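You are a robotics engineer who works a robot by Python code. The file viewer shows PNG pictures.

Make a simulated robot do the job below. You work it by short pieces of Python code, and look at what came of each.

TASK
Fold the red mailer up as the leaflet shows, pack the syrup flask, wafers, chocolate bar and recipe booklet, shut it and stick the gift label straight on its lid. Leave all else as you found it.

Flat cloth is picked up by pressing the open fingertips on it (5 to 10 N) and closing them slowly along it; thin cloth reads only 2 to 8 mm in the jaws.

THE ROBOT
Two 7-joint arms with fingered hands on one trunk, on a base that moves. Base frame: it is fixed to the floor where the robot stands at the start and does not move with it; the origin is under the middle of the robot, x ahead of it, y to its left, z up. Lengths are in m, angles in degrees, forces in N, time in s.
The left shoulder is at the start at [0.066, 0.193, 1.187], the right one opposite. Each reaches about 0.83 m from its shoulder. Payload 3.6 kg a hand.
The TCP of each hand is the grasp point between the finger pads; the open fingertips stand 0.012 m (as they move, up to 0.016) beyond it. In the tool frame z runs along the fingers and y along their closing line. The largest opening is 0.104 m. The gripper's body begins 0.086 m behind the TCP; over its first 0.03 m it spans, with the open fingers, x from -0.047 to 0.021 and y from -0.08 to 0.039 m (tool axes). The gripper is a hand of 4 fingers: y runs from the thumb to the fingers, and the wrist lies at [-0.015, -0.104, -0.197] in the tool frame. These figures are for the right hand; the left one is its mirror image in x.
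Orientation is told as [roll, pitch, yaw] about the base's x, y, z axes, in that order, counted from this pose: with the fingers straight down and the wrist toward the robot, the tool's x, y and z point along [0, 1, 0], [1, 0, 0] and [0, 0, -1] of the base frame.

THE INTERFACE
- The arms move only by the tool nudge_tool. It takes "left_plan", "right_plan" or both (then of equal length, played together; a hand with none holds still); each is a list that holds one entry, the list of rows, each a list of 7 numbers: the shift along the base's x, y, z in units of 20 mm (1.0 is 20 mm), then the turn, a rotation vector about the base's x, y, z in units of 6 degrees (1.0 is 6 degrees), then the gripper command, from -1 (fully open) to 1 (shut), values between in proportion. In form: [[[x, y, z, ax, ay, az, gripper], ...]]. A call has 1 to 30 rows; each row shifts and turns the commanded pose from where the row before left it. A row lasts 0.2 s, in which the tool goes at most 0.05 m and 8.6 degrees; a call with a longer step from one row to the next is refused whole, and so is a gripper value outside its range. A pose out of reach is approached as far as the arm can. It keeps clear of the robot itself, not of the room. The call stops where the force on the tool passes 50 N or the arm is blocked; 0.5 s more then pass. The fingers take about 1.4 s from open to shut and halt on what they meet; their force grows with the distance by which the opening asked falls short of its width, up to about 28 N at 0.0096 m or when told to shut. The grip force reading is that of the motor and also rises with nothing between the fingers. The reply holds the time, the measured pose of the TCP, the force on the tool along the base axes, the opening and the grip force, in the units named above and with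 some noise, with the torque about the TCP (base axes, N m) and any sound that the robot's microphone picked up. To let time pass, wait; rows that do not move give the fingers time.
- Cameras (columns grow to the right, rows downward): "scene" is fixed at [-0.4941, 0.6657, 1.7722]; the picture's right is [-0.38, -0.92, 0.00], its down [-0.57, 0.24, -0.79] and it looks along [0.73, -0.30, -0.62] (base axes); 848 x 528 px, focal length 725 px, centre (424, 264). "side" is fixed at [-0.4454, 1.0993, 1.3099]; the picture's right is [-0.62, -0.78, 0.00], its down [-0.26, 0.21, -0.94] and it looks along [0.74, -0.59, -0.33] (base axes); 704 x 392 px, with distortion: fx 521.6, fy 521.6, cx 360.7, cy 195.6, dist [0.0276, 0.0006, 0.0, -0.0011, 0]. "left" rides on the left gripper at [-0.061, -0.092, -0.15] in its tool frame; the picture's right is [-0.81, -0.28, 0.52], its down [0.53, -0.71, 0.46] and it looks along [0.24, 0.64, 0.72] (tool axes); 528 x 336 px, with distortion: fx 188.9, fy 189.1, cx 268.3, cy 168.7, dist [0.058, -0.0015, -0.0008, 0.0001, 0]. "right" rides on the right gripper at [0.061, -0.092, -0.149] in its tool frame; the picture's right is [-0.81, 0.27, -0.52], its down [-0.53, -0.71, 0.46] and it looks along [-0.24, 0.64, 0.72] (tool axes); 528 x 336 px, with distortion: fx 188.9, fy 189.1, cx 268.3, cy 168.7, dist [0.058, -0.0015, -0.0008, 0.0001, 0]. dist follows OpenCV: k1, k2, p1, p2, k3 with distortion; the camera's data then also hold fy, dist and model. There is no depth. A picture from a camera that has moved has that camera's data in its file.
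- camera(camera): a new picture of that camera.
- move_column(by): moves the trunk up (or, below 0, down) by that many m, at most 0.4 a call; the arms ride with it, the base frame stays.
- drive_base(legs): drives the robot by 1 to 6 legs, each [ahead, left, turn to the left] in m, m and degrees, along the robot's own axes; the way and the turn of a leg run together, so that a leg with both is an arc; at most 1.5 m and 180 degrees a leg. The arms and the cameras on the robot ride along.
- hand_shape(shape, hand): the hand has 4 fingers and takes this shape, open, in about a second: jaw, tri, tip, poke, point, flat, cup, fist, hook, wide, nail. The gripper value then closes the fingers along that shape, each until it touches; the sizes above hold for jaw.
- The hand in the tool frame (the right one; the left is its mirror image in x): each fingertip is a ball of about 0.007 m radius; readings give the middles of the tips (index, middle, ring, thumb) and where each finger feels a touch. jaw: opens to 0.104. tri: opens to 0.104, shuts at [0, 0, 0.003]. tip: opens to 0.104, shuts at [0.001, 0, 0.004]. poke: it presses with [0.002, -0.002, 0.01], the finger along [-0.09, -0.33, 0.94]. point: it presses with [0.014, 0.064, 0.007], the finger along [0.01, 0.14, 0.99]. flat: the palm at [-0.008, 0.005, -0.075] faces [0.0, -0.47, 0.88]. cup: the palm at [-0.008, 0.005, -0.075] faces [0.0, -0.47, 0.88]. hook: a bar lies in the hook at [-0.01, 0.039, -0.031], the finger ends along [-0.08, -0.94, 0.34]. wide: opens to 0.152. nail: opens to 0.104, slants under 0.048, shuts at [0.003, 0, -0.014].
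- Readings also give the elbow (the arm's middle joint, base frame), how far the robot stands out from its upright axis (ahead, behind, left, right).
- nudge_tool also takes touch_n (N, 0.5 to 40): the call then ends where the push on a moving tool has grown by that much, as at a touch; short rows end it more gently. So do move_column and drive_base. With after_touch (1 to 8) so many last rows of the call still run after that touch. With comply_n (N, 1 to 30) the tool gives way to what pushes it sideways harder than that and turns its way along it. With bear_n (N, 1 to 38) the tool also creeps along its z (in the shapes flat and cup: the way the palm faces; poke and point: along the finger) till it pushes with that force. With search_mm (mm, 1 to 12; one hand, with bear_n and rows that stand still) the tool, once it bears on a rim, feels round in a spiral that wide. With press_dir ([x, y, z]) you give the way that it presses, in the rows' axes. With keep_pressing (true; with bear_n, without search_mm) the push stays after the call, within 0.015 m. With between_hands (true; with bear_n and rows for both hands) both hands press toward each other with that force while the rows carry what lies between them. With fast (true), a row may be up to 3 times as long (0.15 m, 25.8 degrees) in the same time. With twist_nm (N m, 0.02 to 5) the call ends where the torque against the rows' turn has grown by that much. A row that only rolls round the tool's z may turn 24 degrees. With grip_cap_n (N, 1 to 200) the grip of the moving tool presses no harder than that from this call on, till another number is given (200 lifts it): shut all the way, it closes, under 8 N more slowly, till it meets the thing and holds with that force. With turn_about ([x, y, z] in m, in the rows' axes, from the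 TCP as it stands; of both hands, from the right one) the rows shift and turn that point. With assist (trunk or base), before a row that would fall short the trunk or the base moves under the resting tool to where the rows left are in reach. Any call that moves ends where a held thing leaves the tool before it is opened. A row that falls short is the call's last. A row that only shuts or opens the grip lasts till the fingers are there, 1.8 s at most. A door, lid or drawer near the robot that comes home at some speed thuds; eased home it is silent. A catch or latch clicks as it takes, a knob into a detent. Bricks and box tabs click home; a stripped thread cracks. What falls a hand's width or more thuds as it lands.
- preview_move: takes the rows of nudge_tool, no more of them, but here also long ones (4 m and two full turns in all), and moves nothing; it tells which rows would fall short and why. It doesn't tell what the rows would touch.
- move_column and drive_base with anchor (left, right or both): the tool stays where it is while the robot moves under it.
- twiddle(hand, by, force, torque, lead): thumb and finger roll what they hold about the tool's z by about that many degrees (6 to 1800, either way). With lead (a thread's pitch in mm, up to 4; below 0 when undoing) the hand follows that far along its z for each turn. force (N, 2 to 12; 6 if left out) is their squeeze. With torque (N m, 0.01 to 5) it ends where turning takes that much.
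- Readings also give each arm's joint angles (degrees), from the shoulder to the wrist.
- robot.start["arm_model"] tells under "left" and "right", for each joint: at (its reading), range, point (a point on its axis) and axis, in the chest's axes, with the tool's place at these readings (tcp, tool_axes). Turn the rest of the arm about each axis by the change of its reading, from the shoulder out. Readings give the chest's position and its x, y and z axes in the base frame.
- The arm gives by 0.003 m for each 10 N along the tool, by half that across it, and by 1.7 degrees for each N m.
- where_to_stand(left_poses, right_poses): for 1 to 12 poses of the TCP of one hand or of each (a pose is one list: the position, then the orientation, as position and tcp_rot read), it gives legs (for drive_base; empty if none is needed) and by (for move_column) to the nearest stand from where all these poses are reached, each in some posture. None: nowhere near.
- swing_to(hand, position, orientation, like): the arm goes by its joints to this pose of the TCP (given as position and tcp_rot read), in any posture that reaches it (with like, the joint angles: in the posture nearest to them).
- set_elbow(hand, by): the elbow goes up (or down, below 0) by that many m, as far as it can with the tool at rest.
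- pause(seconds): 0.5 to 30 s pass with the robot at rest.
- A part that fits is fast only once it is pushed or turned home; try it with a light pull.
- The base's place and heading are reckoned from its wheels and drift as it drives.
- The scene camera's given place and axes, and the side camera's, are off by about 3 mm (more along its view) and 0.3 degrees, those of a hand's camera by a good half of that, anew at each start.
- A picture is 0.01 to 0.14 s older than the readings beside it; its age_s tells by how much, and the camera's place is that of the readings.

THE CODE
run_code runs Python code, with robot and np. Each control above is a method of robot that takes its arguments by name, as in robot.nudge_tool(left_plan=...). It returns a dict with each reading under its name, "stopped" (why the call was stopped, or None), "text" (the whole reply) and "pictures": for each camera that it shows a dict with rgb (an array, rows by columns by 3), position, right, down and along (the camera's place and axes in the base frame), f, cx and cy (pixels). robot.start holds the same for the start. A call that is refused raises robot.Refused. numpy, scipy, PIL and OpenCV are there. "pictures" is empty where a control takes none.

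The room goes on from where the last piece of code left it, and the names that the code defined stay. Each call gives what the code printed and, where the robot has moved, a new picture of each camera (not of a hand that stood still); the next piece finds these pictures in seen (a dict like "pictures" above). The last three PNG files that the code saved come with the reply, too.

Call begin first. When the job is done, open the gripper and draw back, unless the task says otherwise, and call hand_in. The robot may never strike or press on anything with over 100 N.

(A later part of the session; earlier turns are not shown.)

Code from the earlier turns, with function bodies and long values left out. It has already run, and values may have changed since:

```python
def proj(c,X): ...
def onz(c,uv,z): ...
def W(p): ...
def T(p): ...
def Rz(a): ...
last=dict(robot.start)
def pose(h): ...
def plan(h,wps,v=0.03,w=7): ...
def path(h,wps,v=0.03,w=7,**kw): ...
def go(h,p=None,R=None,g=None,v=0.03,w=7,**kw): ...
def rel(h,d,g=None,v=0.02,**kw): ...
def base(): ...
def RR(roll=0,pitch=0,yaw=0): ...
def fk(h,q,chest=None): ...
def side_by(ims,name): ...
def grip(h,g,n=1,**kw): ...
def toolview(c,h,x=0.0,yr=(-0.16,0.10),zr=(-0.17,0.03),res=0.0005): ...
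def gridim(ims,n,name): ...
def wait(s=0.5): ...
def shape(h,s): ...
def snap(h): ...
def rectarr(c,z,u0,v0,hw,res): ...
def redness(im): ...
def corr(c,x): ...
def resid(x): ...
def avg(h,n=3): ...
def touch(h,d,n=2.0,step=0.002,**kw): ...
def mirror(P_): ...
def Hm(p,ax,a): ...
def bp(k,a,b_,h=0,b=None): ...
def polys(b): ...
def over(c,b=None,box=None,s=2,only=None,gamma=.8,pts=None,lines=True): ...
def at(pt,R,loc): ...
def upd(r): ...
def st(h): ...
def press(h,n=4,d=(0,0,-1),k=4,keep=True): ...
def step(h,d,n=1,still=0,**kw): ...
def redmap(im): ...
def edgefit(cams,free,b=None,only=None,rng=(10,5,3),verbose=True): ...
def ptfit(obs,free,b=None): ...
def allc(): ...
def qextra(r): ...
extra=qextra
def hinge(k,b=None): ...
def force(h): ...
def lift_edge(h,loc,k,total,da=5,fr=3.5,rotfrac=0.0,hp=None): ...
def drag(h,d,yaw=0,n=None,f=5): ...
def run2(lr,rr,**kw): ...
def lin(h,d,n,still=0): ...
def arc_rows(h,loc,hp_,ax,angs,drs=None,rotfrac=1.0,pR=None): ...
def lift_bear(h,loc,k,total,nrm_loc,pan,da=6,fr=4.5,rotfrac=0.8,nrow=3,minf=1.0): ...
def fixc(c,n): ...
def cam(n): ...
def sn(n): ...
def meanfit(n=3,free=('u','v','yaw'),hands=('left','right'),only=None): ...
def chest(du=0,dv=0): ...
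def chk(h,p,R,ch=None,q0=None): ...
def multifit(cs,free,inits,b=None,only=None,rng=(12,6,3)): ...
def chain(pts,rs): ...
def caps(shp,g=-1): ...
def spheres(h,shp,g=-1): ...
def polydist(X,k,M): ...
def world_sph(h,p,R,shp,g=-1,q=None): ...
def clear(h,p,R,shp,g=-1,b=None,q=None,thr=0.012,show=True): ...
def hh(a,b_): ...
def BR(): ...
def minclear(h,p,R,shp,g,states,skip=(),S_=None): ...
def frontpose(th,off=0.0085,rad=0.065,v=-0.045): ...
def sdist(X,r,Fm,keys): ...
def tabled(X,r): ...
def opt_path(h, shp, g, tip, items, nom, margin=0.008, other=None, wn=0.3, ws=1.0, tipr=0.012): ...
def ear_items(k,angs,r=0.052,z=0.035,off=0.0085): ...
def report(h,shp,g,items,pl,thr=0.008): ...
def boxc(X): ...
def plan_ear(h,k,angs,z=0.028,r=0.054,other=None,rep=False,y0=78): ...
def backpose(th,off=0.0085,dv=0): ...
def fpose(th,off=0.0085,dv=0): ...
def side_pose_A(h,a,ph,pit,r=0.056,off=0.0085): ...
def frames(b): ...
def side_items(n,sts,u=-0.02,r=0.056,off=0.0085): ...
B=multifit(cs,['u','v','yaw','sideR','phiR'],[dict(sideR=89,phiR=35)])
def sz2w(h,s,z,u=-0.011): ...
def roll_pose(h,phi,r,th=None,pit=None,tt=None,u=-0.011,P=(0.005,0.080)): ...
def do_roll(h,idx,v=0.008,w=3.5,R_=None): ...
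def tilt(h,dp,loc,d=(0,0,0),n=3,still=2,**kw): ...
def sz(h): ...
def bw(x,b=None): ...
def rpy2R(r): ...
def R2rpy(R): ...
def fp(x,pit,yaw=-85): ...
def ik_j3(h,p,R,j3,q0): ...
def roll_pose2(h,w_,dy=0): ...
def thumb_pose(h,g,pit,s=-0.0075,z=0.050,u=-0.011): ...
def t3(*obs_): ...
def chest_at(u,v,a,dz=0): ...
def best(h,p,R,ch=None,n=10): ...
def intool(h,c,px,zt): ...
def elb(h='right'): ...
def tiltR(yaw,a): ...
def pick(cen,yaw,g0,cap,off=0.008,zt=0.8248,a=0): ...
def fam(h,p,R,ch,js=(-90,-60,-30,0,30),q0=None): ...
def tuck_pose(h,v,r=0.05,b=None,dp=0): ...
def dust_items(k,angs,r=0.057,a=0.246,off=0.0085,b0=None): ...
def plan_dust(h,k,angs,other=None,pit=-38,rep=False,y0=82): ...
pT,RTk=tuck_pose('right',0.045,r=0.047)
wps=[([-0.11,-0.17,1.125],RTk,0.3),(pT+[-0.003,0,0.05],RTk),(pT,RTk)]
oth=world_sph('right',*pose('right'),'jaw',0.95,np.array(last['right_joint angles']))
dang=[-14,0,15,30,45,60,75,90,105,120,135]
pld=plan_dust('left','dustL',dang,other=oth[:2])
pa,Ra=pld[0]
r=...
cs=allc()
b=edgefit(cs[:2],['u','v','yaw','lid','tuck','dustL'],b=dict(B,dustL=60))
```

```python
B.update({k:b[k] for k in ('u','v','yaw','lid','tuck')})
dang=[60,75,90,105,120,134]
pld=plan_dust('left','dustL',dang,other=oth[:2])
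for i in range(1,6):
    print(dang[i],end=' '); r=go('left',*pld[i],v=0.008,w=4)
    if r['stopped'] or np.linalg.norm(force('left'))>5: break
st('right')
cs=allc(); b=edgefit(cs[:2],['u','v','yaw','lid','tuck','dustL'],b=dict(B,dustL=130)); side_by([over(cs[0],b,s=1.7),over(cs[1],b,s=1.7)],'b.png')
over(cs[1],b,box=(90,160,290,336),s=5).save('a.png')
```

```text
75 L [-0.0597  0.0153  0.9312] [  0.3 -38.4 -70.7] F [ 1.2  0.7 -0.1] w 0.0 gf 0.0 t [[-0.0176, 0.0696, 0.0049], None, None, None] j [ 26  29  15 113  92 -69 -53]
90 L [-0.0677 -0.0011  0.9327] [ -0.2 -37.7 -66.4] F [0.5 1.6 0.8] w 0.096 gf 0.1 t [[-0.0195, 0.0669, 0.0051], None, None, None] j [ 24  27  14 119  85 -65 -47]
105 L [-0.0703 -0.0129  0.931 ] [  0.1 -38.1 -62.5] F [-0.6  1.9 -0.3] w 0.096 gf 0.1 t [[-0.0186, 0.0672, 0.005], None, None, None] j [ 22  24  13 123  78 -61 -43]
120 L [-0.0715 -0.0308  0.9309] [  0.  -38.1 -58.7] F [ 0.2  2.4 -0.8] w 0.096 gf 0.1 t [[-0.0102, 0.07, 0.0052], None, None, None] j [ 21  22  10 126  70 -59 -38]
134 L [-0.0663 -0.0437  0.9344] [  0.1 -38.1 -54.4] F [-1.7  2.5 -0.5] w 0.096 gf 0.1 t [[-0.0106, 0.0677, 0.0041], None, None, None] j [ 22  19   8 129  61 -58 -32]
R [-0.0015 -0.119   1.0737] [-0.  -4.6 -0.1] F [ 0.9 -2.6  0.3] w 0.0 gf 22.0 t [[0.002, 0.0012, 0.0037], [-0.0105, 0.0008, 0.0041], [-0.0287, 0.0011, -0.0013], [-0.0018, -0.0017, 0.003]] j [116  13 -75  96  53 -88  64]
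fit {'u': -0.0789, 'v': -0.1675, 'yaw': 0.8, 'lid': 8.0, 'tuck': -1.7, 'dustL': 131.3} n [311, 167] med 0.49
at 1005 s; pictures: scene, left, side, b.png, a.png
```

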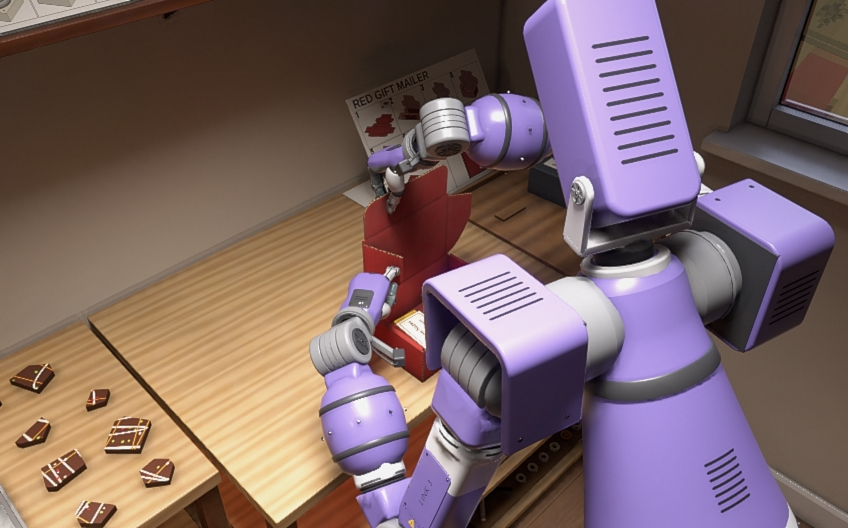

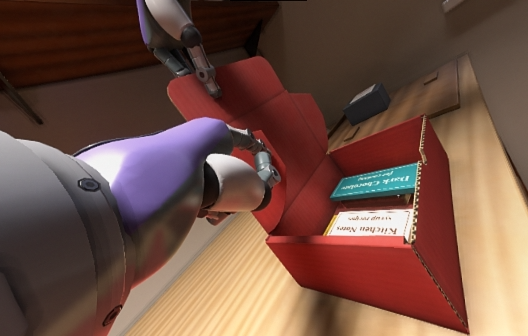

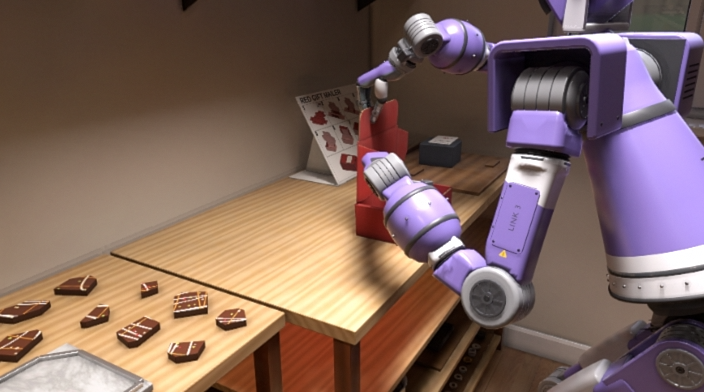

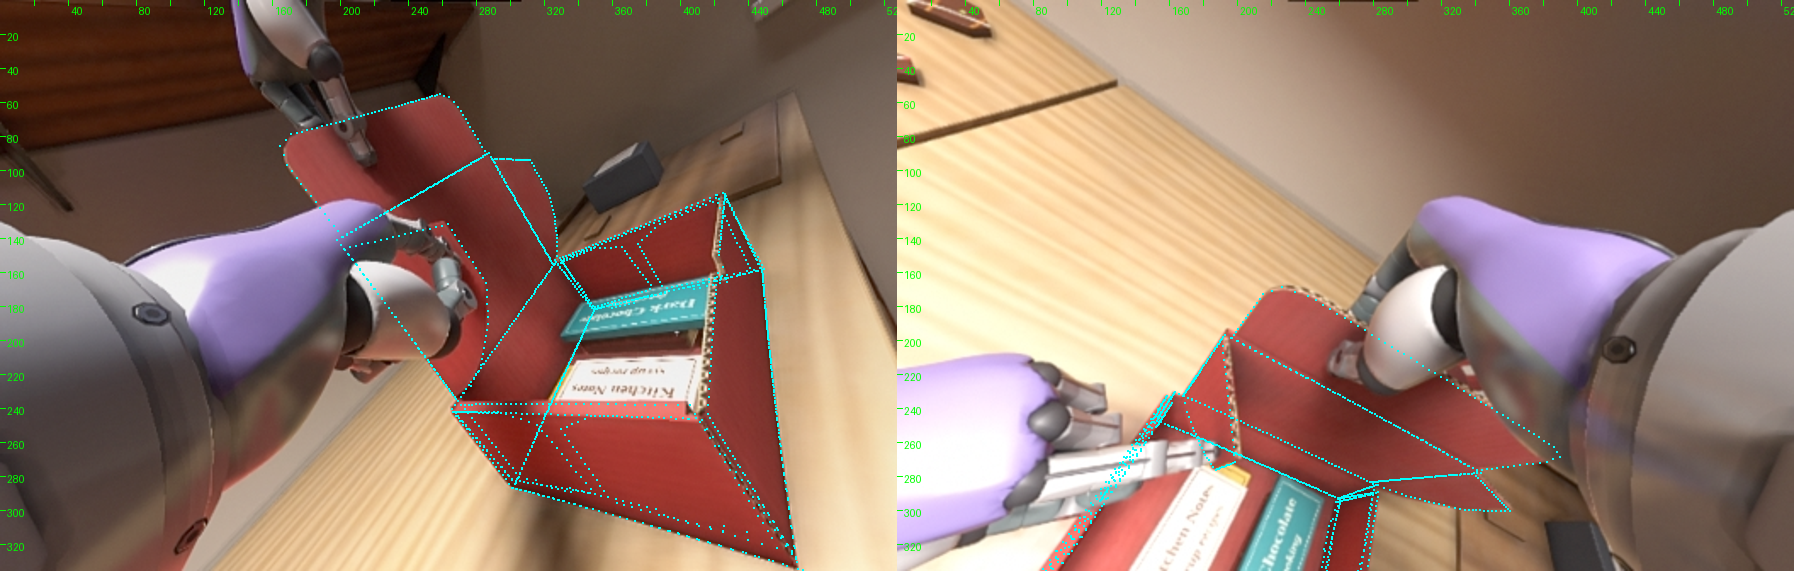

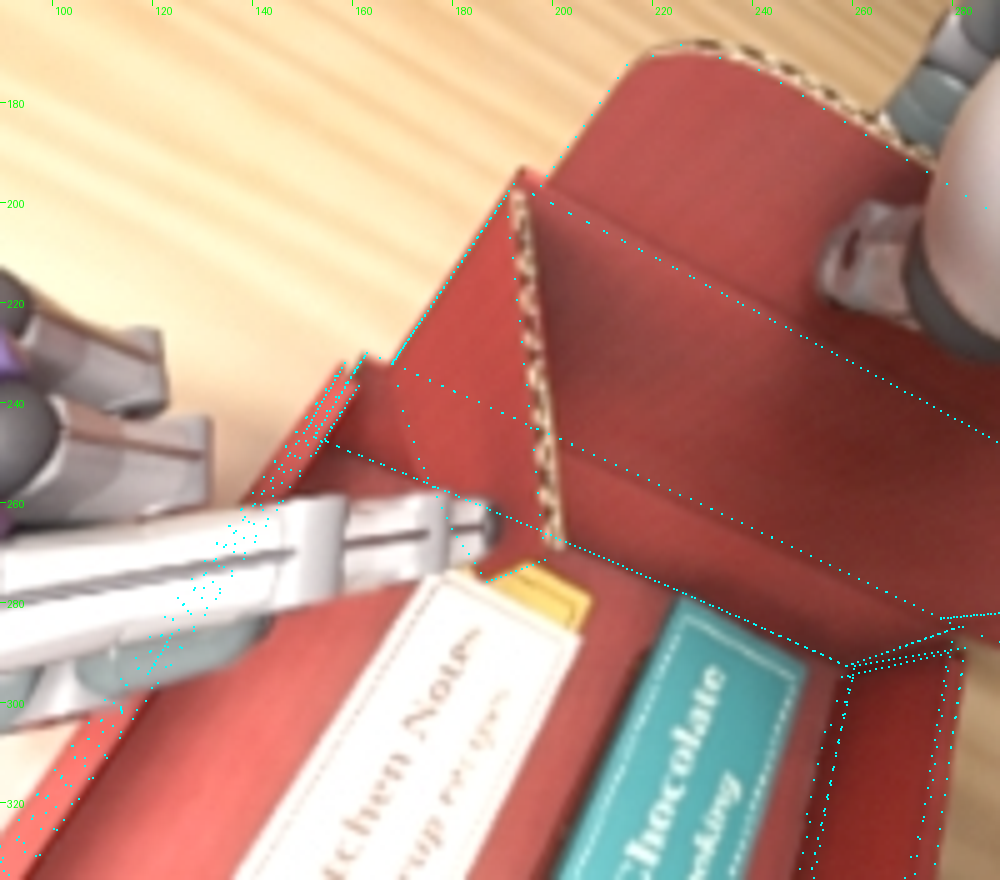

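```python
elb('left')
path('left',[pld[i] for i in (4,3,2,1,0)],v=0.012,w=5); elb('left')
cs=allc(); b=edgefit(cs[:2],['u','v','yaw','lid','tuck','dustL'],b=dict(B,dustL=90))
side_by([over(cs[0],b,s=1.7),over(cs[1],b,box=(90,160,290,336),s=4)],'a.png')
```

```text
elbow [-0.415  0.215  0.891] [0.6, 0.26, 0.377, 0.299]
L [-0.0478  0.0286  0.9296] [ -0.2 -37.6 -74.9] F [-0.3 -0.3  0. ] w 0.096 gf 0.1 t  j [ 30  33  14 106  98 -72 -58]
   elbow [-0.356  0.273  0.925] [0.602, 0.26, 0.471, 0.299]
fit {'u': -0.0756, 'v': -0.1644, 'yaw': -0.1, 'lid': 7.7, 'tuck': 1.6, 'dustL': 81.5} n [321, 235] med 0.85
at 1007 s; pictures: scene, left, side, a.png
```

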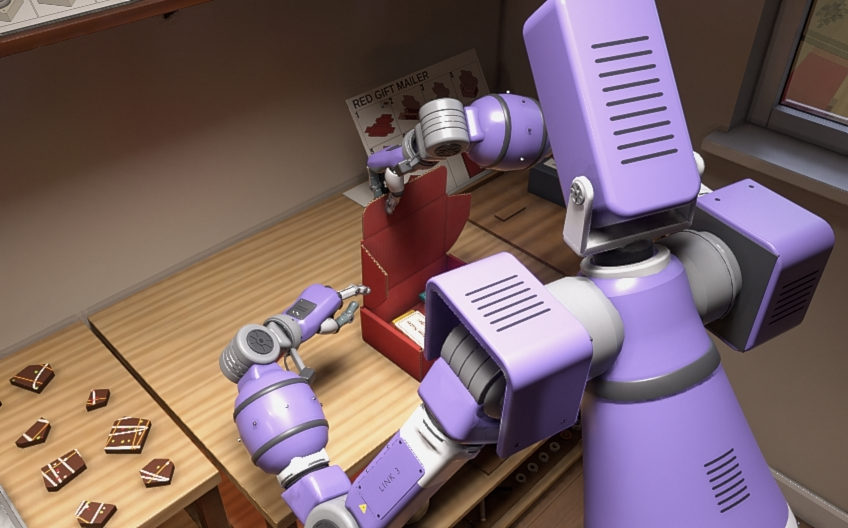

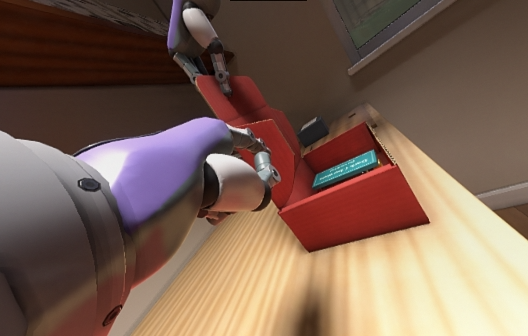

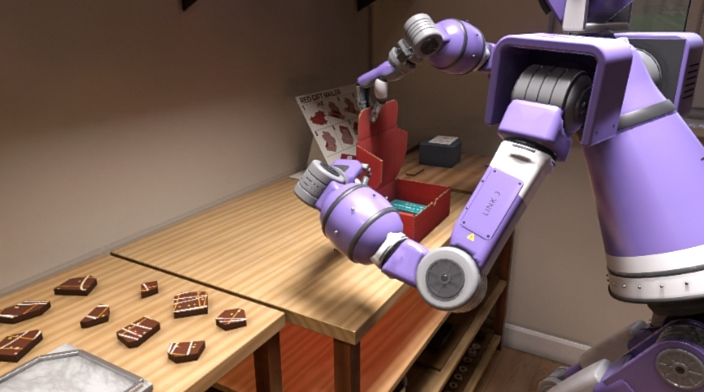

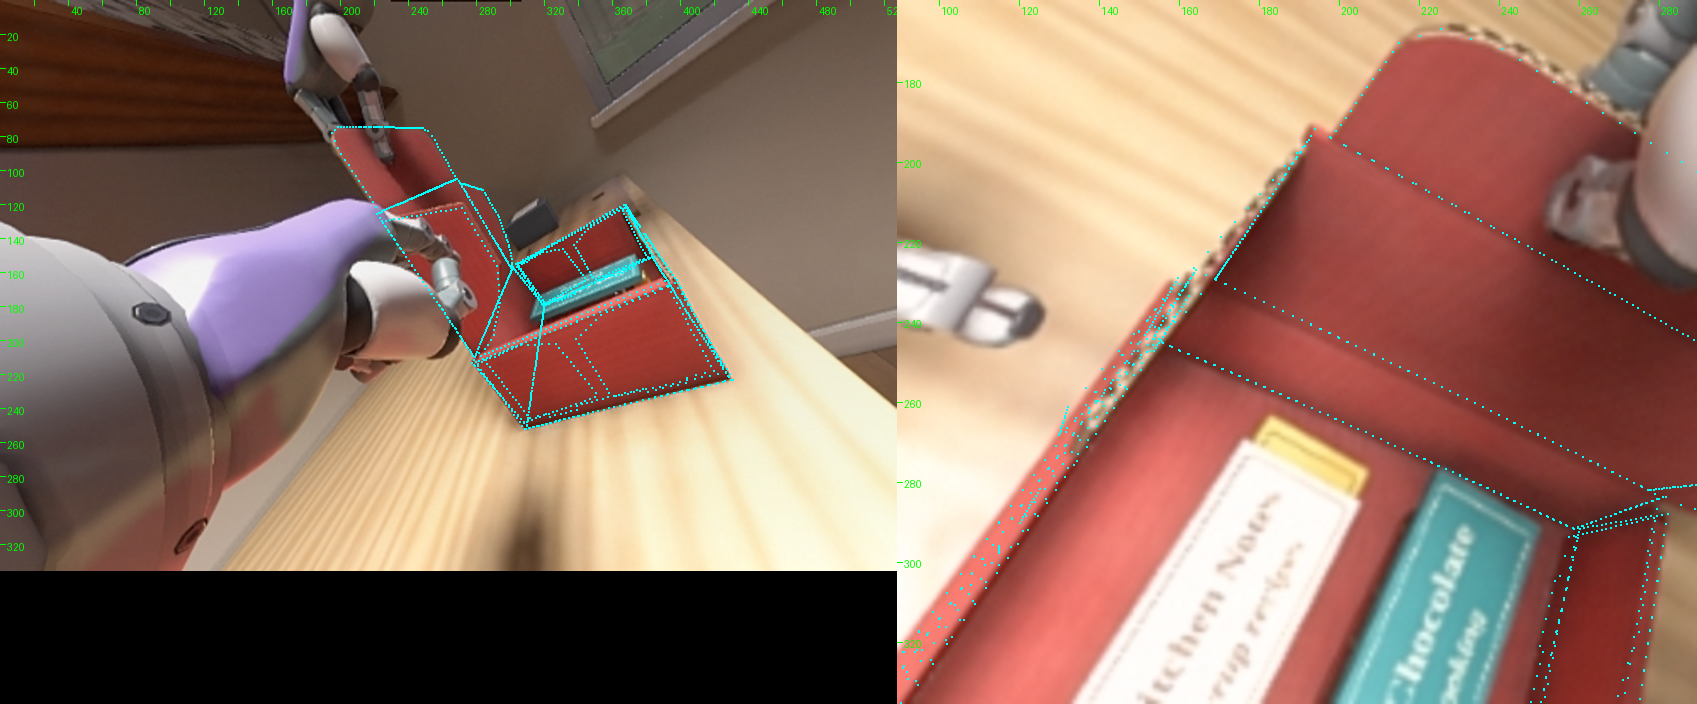

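```python
B.update({k:b[k] for k in ('u','v','yaw','lid','tuck')})
def tipang(c,k,px,b=None):
    s=1 if k[-1]=='L' else -1; b=b or B; A=np.arange(60,160,.5)
    d=[np.linalg.norm(proj(c,W(bp(k,0.271,s*0.175,0,dict(b,**{k:a})))[None])[0]-px) for a in A]; i=int(np.argmin(d)); return A[i],round(d[i],1)
print(tipang(cs[1],'dustL',(137.9,265.8)), proj(cs[1],W(bp('dustL',0.296,0.1065))[None]))
```

```text
(np.float64(86.5), np.float64(1.4)) [[192.3929 194.4235]]
at 1007 s; pictures: none, as the robot has not moved
```

```python
Bq=dict(B); B.update(u=-0.0775,v=-0.166,yaw=0.5)
dang=[60,80,100,120,134,142]
pld=plan_dust('left','dustL',dang,other=oth[:2]); B.update(Bq)
path('left',pld[1:4],v=0.012,w=5); path('left',pld[4:],v=0.006,w=3); wait(0.5)
c=cam('right'); cA=c
path('left',[pld[i] for i in (4,3,2,1,0)],v=0.012,w=5)
cs=allc(); b=edgefit(cs[:2],['u','v','yaw','lid','tuck'],b=dict(B,dustL=93))
side_by([over(cA,dict(B,dustL=138),box=(90,160,290,336),s=4),over(cs[1],b,box=(90,160,290,336),s=4)],'a.png')
```

```text
L [-0.0675 -0.0294  0.931 ] [  0.1 -38.3 -59. ] F [-0.1  1.1  0.2] w 0.096 gf 0.0 t [[-0.0103, 0.0677, 0.0051], None, None, None] j [ 21  24   9 126  72 -57 -38]
L [-0.0598 -0.0486  0.9327] [  0.2 -38.  -54.9] F [-1.   1.3  0.3] w 0.096 gf 0.1 t [[-0.0098, 0.0696, 0.0047], None, None, None] j [ 23  20   6 127  61 -56 -31]
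L [-0.0443  0.0298  0.9309] [  0.2 -37.8 -75.3] F [-0.5  0.2 -0.3] w 0.096 gf 0.0 t  j [ 30  34  12 106  99 -71 -59]
fit {'u': -0.0714, 'v': -0.1627, 'yaw': -0.3, 'lid': 9.3, 'tuck': 0.7} n [322, 187] med 0.98
at 1013 s; pictures: scene, side, a.png
```

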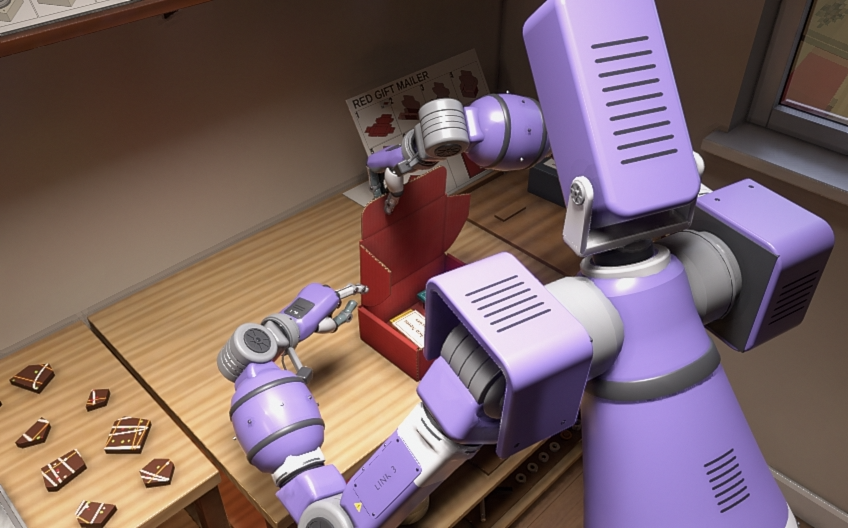

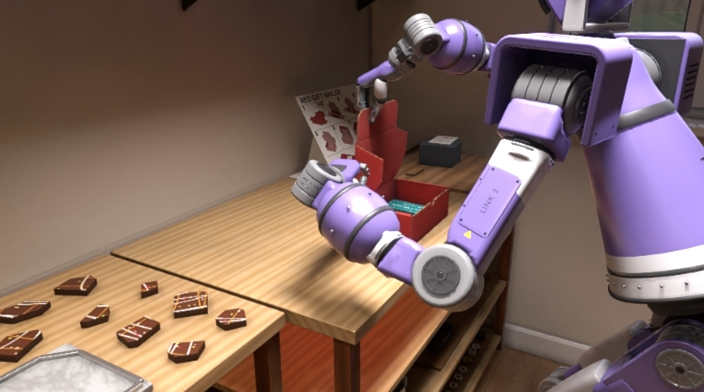

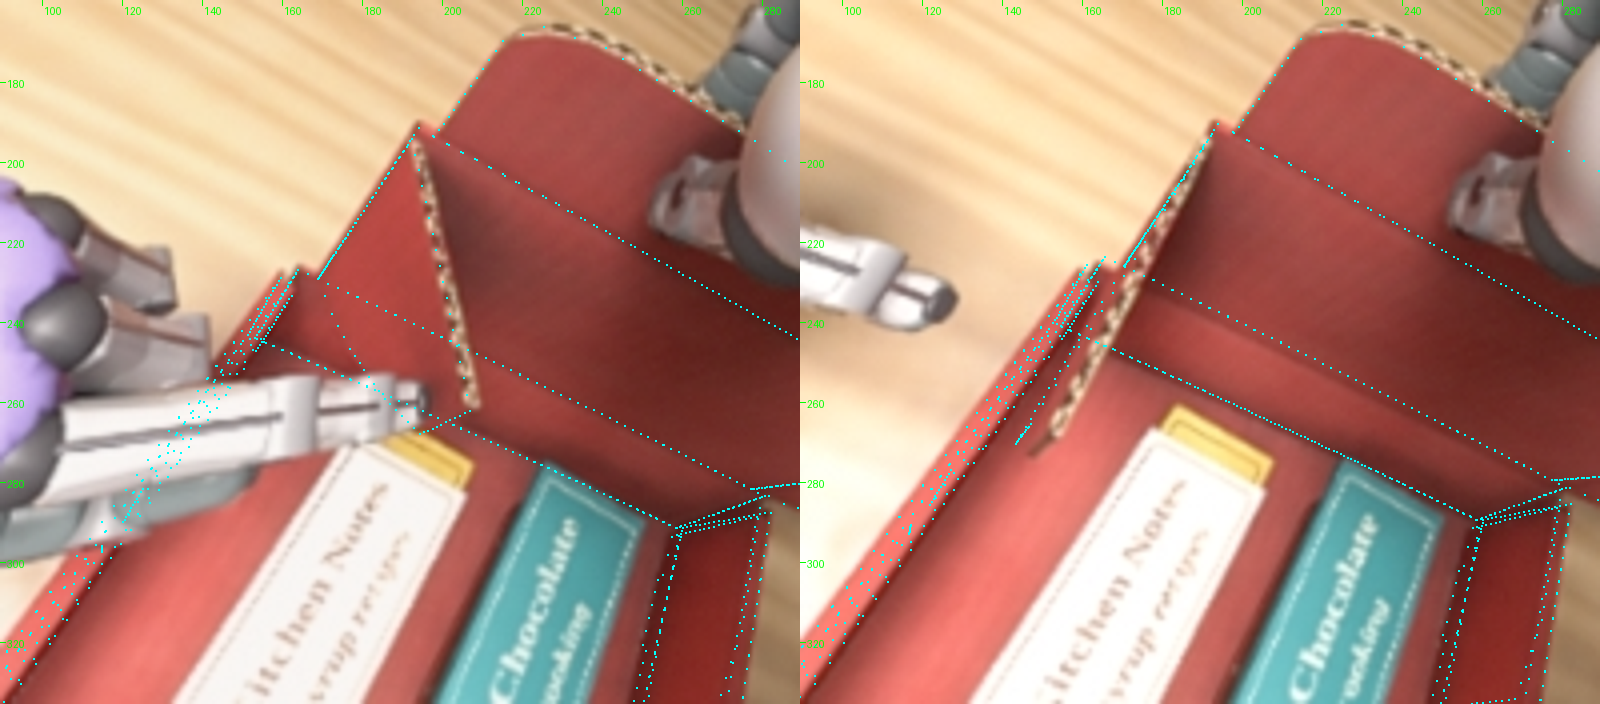

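```python
print(tipang(cs[1],'dustL',(152.8,267.3),b))
B.update({k:b[k] for k in ('u','v','yaw')}); B['dustL']=97
path('left',[([-0.07,0.09,0.95],RR(0,-30,-65)),([-0.15,0.06,1.02],RR(0,-5,-25))],v=0.02,w=6)
grip('right',0.75,1); grip('right',0.3,2,grip_cap_n=200)
rel('right',[-0.003,0,0.055],v=0.012)
path('right',[([-0.11,-0.17,1.125],RTk),([-0.15,-0.30,1.06],RR(0,-10,15))],v=0.02,w=5)
shape('left','jaw'); grip('left',0.3,1)
print(base()); elb('left'); elb('right')
```

```text
(np.float64(97.0), np.float64(0.2))
  >> left hand out of reach, approached as far as the arm can: row 9 (row 9: joint 4 at its end (1 is at the shoulder); short by 0.007 m and 3.0 degrees)
L [-0.1149  0.0731  0.9904] [ -2.5 -15.9 -41.7] F [-0.3  0.2 -0.1] w 0.096 gf 0.0 t  j [ 16  47  24 144  66 -75   6]
R [-0.0011 -0.1174  1.0739] [-0.  -4.6 -0.2] F [ 0.  -0.1 -0.4] w 0.0129 gf 0.1 t  j [117  13 -76  96  53 -87  64]
R [-0.0012 -0.1173  1.0738] [-0.  -4.6 -0.2] F [-0.2  0.2 -0. ] w 0.0364 gf 0.1 t  j [116  13 -76  96  53 -87  64]
R [-0.0046 -0.1178  1.1301] [-0.  -4.6 -0.2] F [ 0.6  0.9 -0.1] w 0.0364 gf 0.1 t  j [121  12 -71  93  58 -91  61]
R [-0.1506 -0.2995  1.059 ] [ -0.2 -10.   14.9] F [-0.9  0.5  0.2] w 0.0366 gf 0.1 t  j [102  65 -61 136  66 -69  42]
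jaw [[-0.0062, 0.0577, 0.0031], [0.0105, 0.0591, 0.0036], [0.0267, 0.0594, 0.0016], [-0.0001, -0.0587, 0.0026]] 0.1017
L [-0.1149  0.0731  0.9907] [ -2.6 -16.1 -41.9] F [ 0.   0.  -0.2] w 0.0348 gf 0.2 t  j [ 17  47  25 144  66 -76   6]
(array([-0.5542, -0.0545]), np.float64(-14.853360260468186))
   elbow [-0.39   0.348  0.98 ] [0.517, 0.26, 0.508, 0.533]
   elbow [-0.463 -0.56   1.157] [0.517, 0.26, 0.508, 0.533]
at 1026 s; pictures: scene, right, left, side
```

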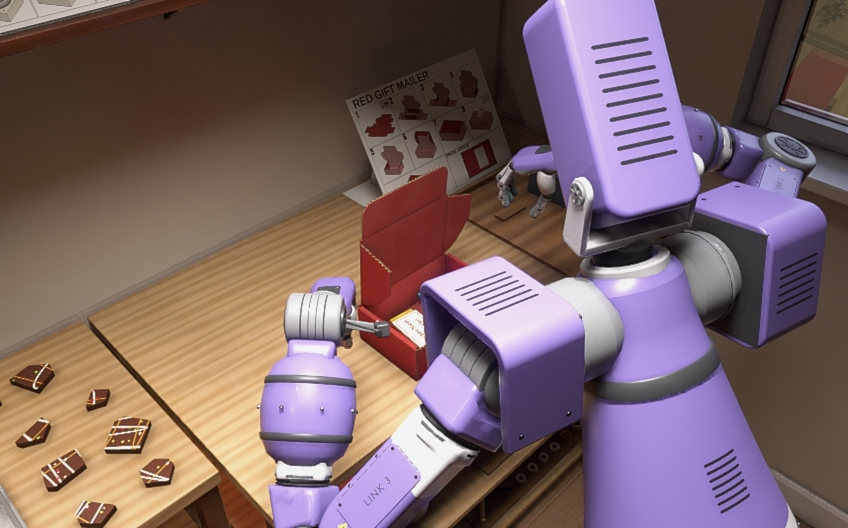

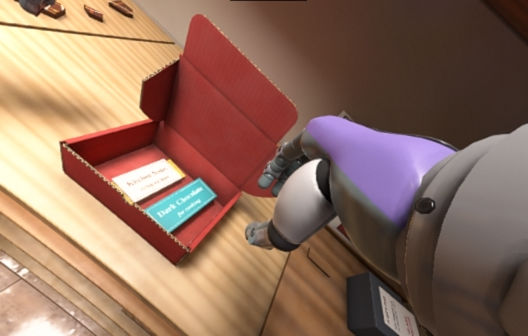

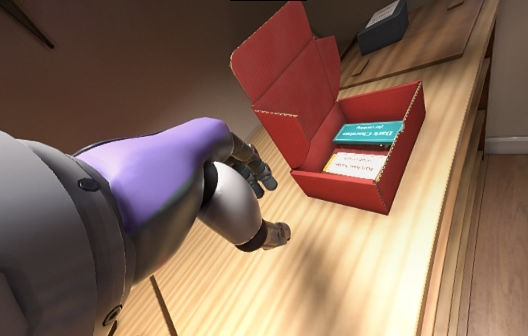

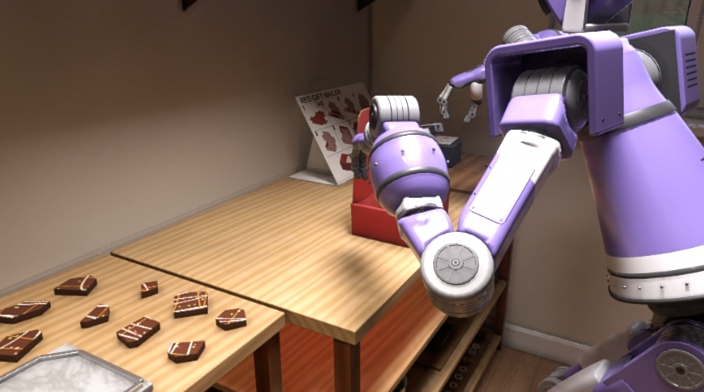

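```python
def drive_path(pts):
    b0,h0=base(); legs=[]; b0=np.array(b0,float)
    for u_,v_,a_ in pts:
        d=Rz(-h0)@np.array([u_-b0[0],v_-b0[1],0])
        if np.linalg.norm(d)>0.004: legs.append([float(d[0]),float(d[1]),0.])
        if abs(a_-h0)>0.5: legs.append([0.,0.,float(a_-h0)])
        b0=np.array([u_,v_]); h0=a_
    r=upd(robot.drive_base(legs=legs)); extra(r); print(base()); return r
drive_path([(-0.69,-0.09,15),(-0.69,-0.30,15)]); st('left'); st('right')
go('right',[-0.17,-0.45,1.0],RR(0,-20,50),v=0.02,w=6)
drive_path([(-0.557,-0.272,15)]); st('left'); st('right'); elb()
shape('right','point')
cs=allc(); b=edgefit(cs[:2],['u','v','yaw','back','lid','tuck','dustR']); side_by([over(cs[0],b,s=1.7),over(cs[1],b,s=1.7)],'b.png')
```

```text
(array([-0.6918, -0.2946]), np.float64(15.246639739531815))
L [-0.3739  0.0354  0.9887] [ -2.5 -15.5 -11.7] F [-0.7  1.2  0.5] w 0.0349 gf 0.0 t  j [ 18  48  24 144  66 -76   6]
R [-0.2164 -0.3032  1.06  ] [  0.1 -10.   45. ] F [-0.7  0.2  0.1] w 0.0366 gf 0.0 t  j [102  65 -61 135  67 -69  42]
R [-0.1692 -0.4511  0.999 ] [ -0.  -20.1  50. ] F [0.1 0.1 0. ] w 0.0366 gf 0.0 t  j [ 85  96 -66 124  99 -25 -14]
(array([-0.5592, -0.269 ]), np.float64(15.246639739531815))
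L [-0.2384  0.0568  0.9905] [ -2.5 -15.5 -11.8] F [-0.1 -0.3  0.3] w 0.0349 gf 0.0 t  j [ 18  48  24 144  66 -76   6]
R [-0.0365 -0.4299  1.0003] [ -0.1 -20.   49.9] F [ 1.  -0.2 -0.1] w 0.0366 gf 0.0 t  j [ 85  96 -66 124  99 -25 -14]
   elbow [-0.358 -0.743  1.193] [0.517, 0.26, 0.509, 0.571]
point [[0.0142, 0.0629, 0.0], [-0.0105, -0.0068, -0.0573], [-0.0249, -0.0083, -0.0619], [0.0178, 0.0303, -0.0273]] 0.0961
fit {'u': -0.07, 'v': -0.1613, 'yaw': 0.2, 'back': 83.8, 'lid': 10.2, 'tuck': 2.3, 'dustR': 3.0} n [372, 279] med 0.66
at 1037 s; pictures: scene, right, left, side, b.png
```

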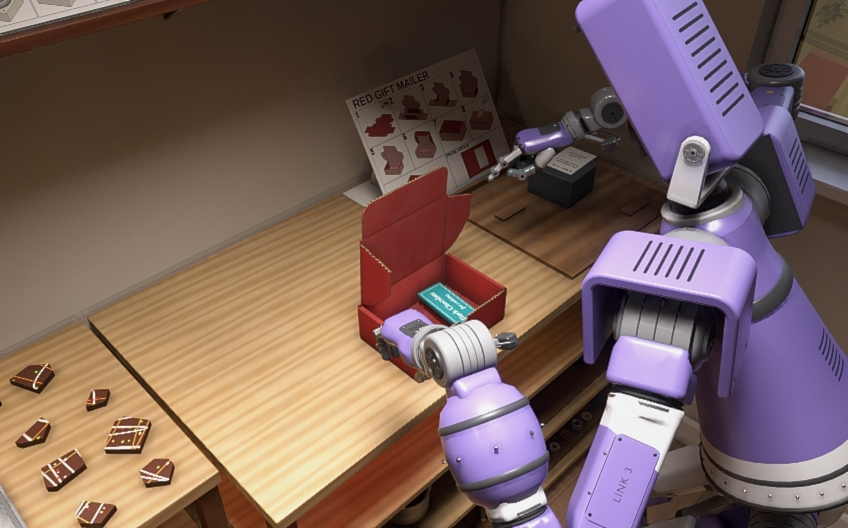

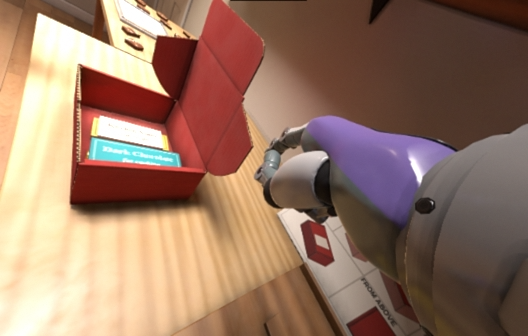

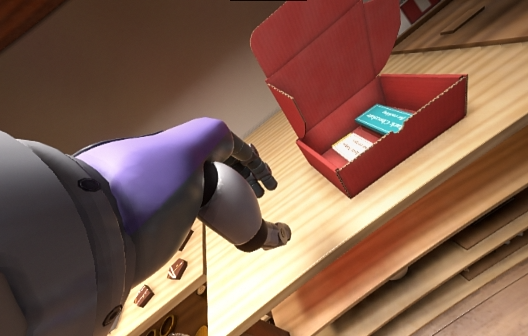

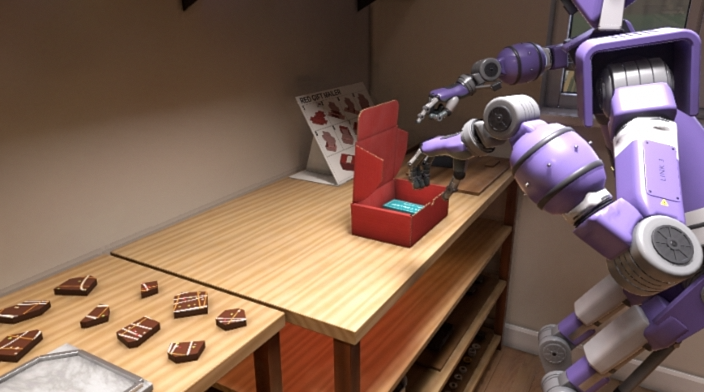

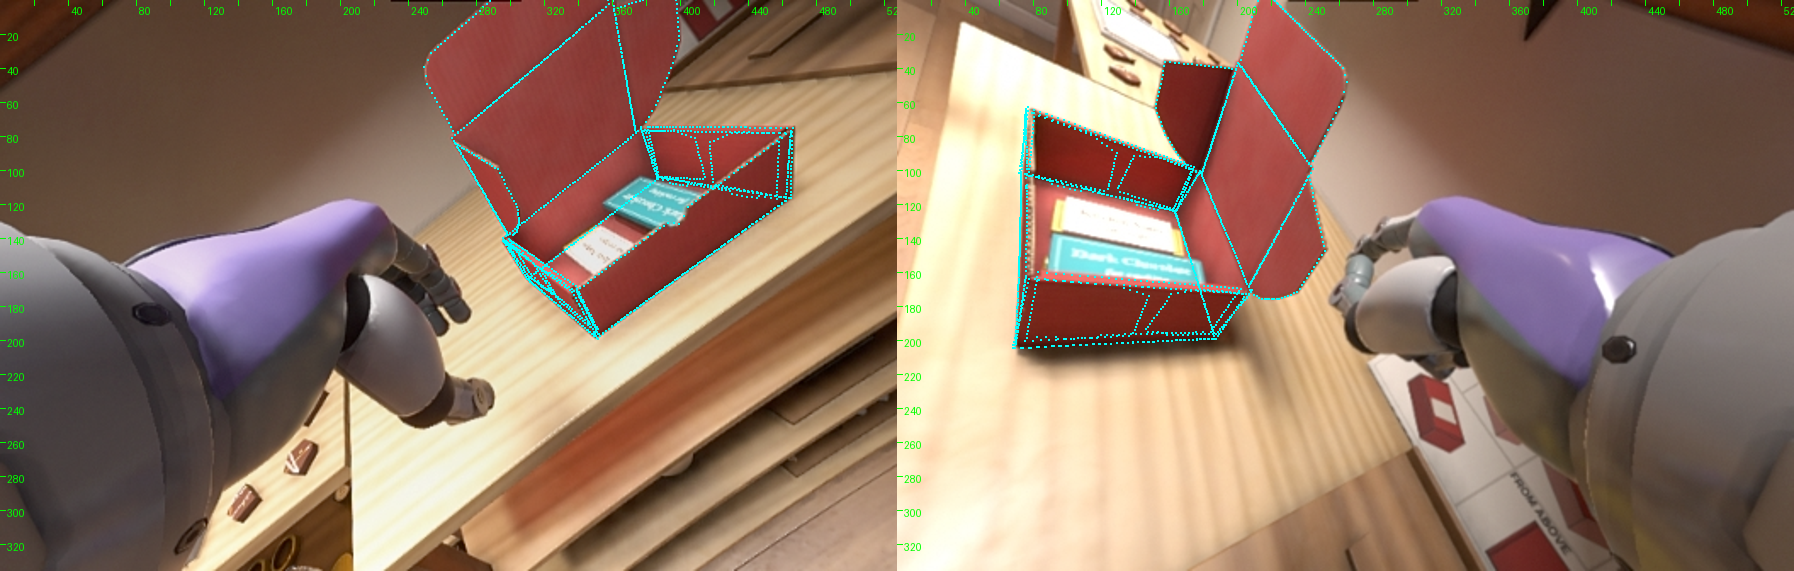

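```python
B.update({k:b[k] for k in ('u','v','yaw','back','lid','tuck','dustR')})
go('left',[-0.18,0.0,1.03],RR(0,-10,-10),v=0.02,w=5)
r=upd(robot.set_elbow(hand='left',by=0.15)); extra(r); st('left'); elb('left')
pT,RTk=tuck_pose('left',-0.045,r=0.047)
wps=[([-0.12,-0.12,1.125],RTk,0.3),(pT+[-0.003,0,0.05],RTk),(pT,RTk)]
t_=robot.preview_move(left_plan=[plan('left',wps,0.05,25)])['text'].split('\n')[0]; print(t_)
if 'every row' in t_:
    r=path('left',wps[:2],v=0.02,w=5)
    if not r['stopped']:
        go('left',pT,RTk,v=0.01); grip('left',0.75,1,grip_cap_n=22); grip('left',1,3,grip_cap_n=22)
oth=world_sph('left',*pose('left'),'jaw',0.95,np.array(last['left_joint angles']))
dang=[-14,0,15,30,45,60,75,90,105,120,135]
pld=plan_dust('right','dustR',dang,other=oth[:2]); pa,Ra=pld[0]
print(robot.preview_move(right_plan=[plan('right',[(pa+[-0.005,-0.05,0.01],Ra)]+pld,0.1,25)])['text'].split('\n')[0])
cs=allc(); side_by([over(cs[0],s=1.7),over(cs[1],s=1.7)],'b.png')
```

```text
L [-0.1803 -0.0004  1.0315] [  0.4 -10.  -10.2] F [ 0.   0.  -0.5] w 0.0349 gf 0.1 t  j [ 59  49 -14 141  56 -92  30]
L [-0.1801 -0.0005  1.0316] [ -0.2 -10.2 -10.1] F [-0.  -0.1  0. ] w 0.0349 gf 0.0 t  j [105  75 -70 141  62 -63  47]
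   elbow [-0.516  0.243  1.17 ] [0.514, 0.26, 0.552, 0.571]
every row is in reach
L [-0.003  -0.2048  1.1239] [ 0.5 -5.8  0.3] F [0.2 0.1 0.1] w 0.0349 gf 0.0 t  j [123  13 -74  94  58 -88  63]
L [-0.0015 -0.2067  1.0743] [-0.4 -6.7 -0.2] F [-0.6  0.   0.3] w 0.0349 gf 0.0 t  j [118  14 -78  98  53 -84  66]
L [-0.0017 -0.2068  1.0745] [-0.4 -6.7 -0.2] F [-0.2  0.1  0.2] w 0.0132 gf 7.8 t [[-0.0059, 0.0056, 0.0012], [0.011, 0.0055, 0.0018], [0.0273, 0.0048, -0.0003], [-0.0009, 0.0021, -0.0007]] j [118  14 -78  98  53 -84  66]
L [-0.0012 -0.2075  1.075 ] [-0.5 -6.7 -0.3] F [ 0.1 -0.3  0.5] w 0.0073 gf 22.2 t [[-0.0061, 0.0046, 0.0028], [0.0111, 0.0037, 0.0017], [0.0278, 0.0043, -0.0014], [-0.0008, 0.0012, 0.0011]] j [118  14 -78  98  53 -84  66]
every row is in reach
at 1048 s; pictures: scene, left, side, b.png
```

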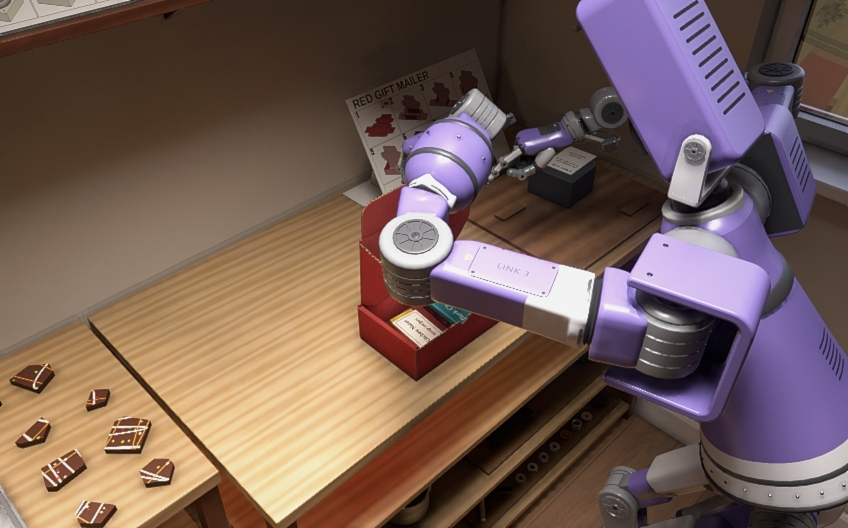

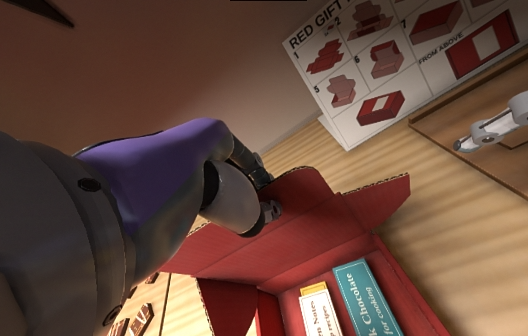

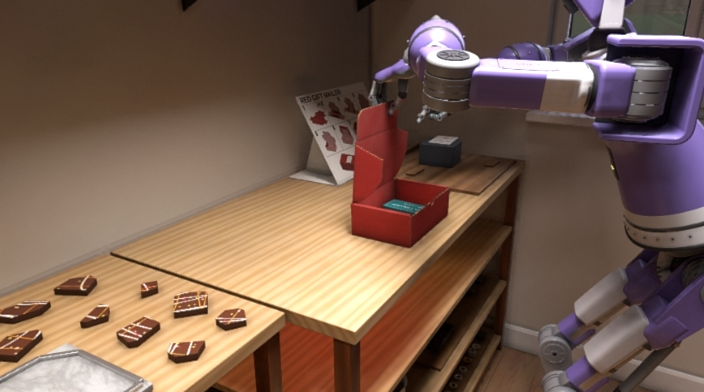

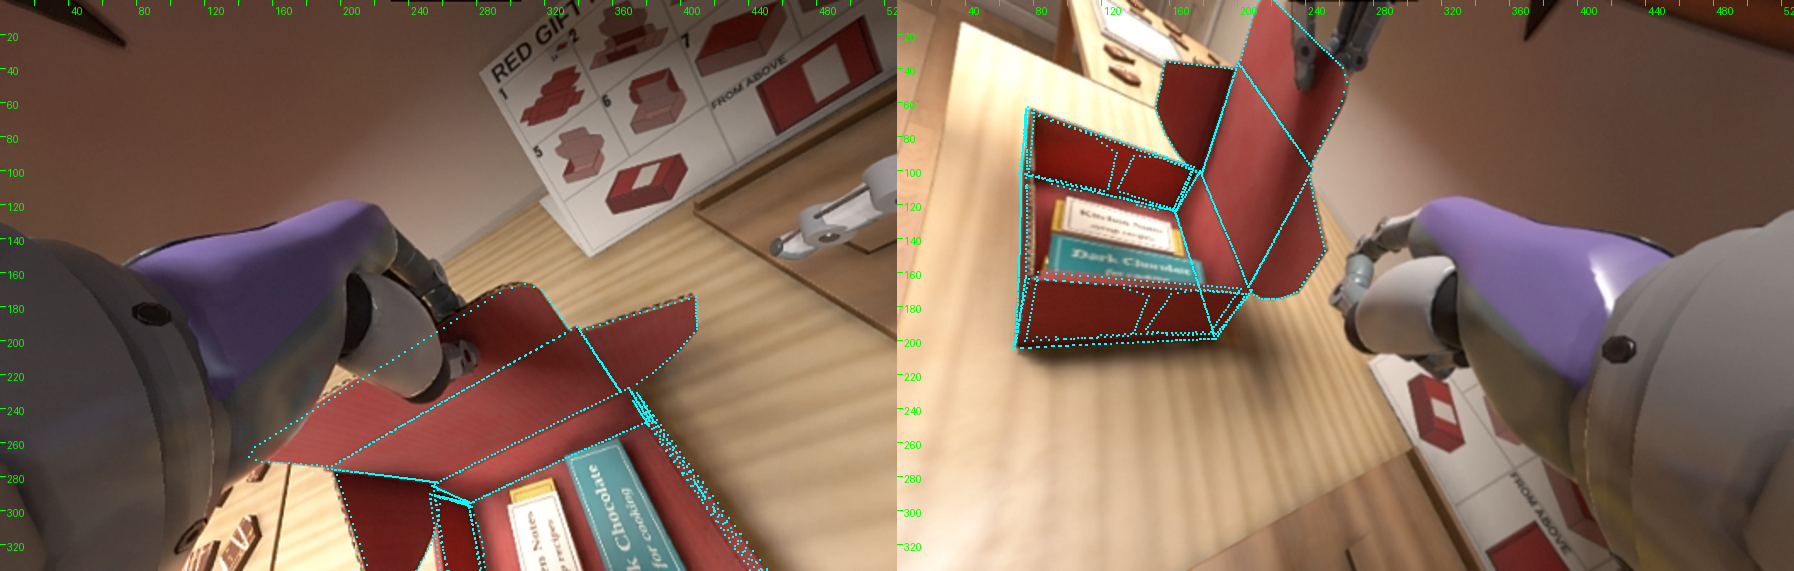

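```python
path('right',[(pa+[-0.005,-0.05,0.01],Ra),(pa,Ra)],v=0.015,w=5); elb()
for i in range(1,10):
    print(dang[i],end=' '); r=go('right',*pld[i],v=0.008,w=4)
    if r['stopped'] or np.linalg.norm(force('right'))>5: break
st('left')
cs=allc(); b=edgefit(cs[:2],['u','v','yaw','lid','tuck','dustR'],b=dict(B,dustR=117)); side_by([over(cs[0],b,box=(240,160,440,336),s=4),over(cs[1],b,s=1.7)],'b.png')
```

```text
R [ 0.0456 -0.3708  0.9349] [  7.9 -37.   89.2] F [-0.3 -0.1 -0.6] w 0.0961 gf 0.1 t  j [ 82  49 -53  52 142 -82 -88]
   elbow [-0.199 -0.606  1.069] [0.603, 0.26, 0.303, 0.525]
0 R [ 0.0275 -0.3753  0.9335] [  3.7 -37.5  86.1] F [-0.3  0.4  0.4] w 0.0961 gf 0.1 t  j [ 72  59 -49  70 145 -68 -88]
15 R [ 0.0096 -0.3786  0.9327] [  1.9 -37.3  82.2] F [ 1.2 -1.  -0.2] w 0.0 gf 0.1 t [[0.0198, 0.0636, 0.0], None, None, None] j [ 63  64 -44  82 146 -58 -87]
30 R [-0.0073 -0.3744  0.9322] [  1.4 -37.6  79.6] F [ 2.  -0.9  0. ] w 0.0 gf 0.1 t [[0.019, 0.0679, 0.0046], None, None, None] j [ 55  68 -38  90 147 -51 -87]
45 R [-0.0223 -0.3658  0.9317] [ -0.  -38.   78.3] F [ 1.1 -1.7  0.5] w 0.096 gf 0.0 t [[0.0186, 0.0662, 0.0055], None, None, None] j [ 47  69 -32  97 145 -45 -86]
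60 R [-0.0351 -0.3587  0.9293] [  0.6 -37.8  76.3] F [ 1.7 -1.4  0. ] w 0.0 gf 0.1 t [[0.0183, 0.067, 0.006], None, None, None] j [ 42  70 -29 102 144 -41 -84]
75 R [-0.046  -0.3413  0.93  ] [ -0.1 -38.1  72.3] F [ 0.8 -2.  -0.3] w 0.096 gf 0.0 t [[0.0179, 0.0669, 0.0057], None, None, None] j [ 38  72 -28 109 144 -30 -82]
90 R [-0.0555 -0.3306  0.9285] [ -0.2 -37.9  68. ] F [ 0.3 -2.4  0.9] w 0.0 gf 0.2 t [[0.0179, 0.0703, 0.0032], None, None, None] j [ 36  74 -30 115 141 -20 -79]
105 R [-0.0571 -0.3127  0.9301] [  0.1 -38.4  64.3] F [-0.3 -1.3  0. ] w 0.0 gf 0.0 t [[0.0186, 0.068, 0.0049], None, None, None] j [ 42  74 -38 120 135 -10 -72]
120 R [-0.0587 -0.2968  0.9318] [  0.  -37.7  59.3] F [-0.9 -1.4 -0.4] w 0.0962 gf 0.1 t [[0.0105, 0.0683, 0.0044], None, None, None] j [ 72  78 -74 124 130   5 -63]
L [-0.0013 -0.2083  1.0752] [-0.4 -6.7 -0.4] F [0.9 0.3 2.9] w 0.0059 gf 21.8 t [[-0.0031, 0.0036, 0.0025], [0.0105, 0.0032, 0.0027], [0.0284, 0.0045, 0.0008], [0.0003, 0.0005, 0.0002]] j [118  14 -78  98  53 -84  66]
fit {'u': -0.0757, 'v': -0.1546, 'yaw': -3.3, 'lid': 8.6, 'tuck': 2.2, 'dustR': 118.3} n [122, 319] med 0.80
at 1061 s; pictures: scene, right, side, b.png
```

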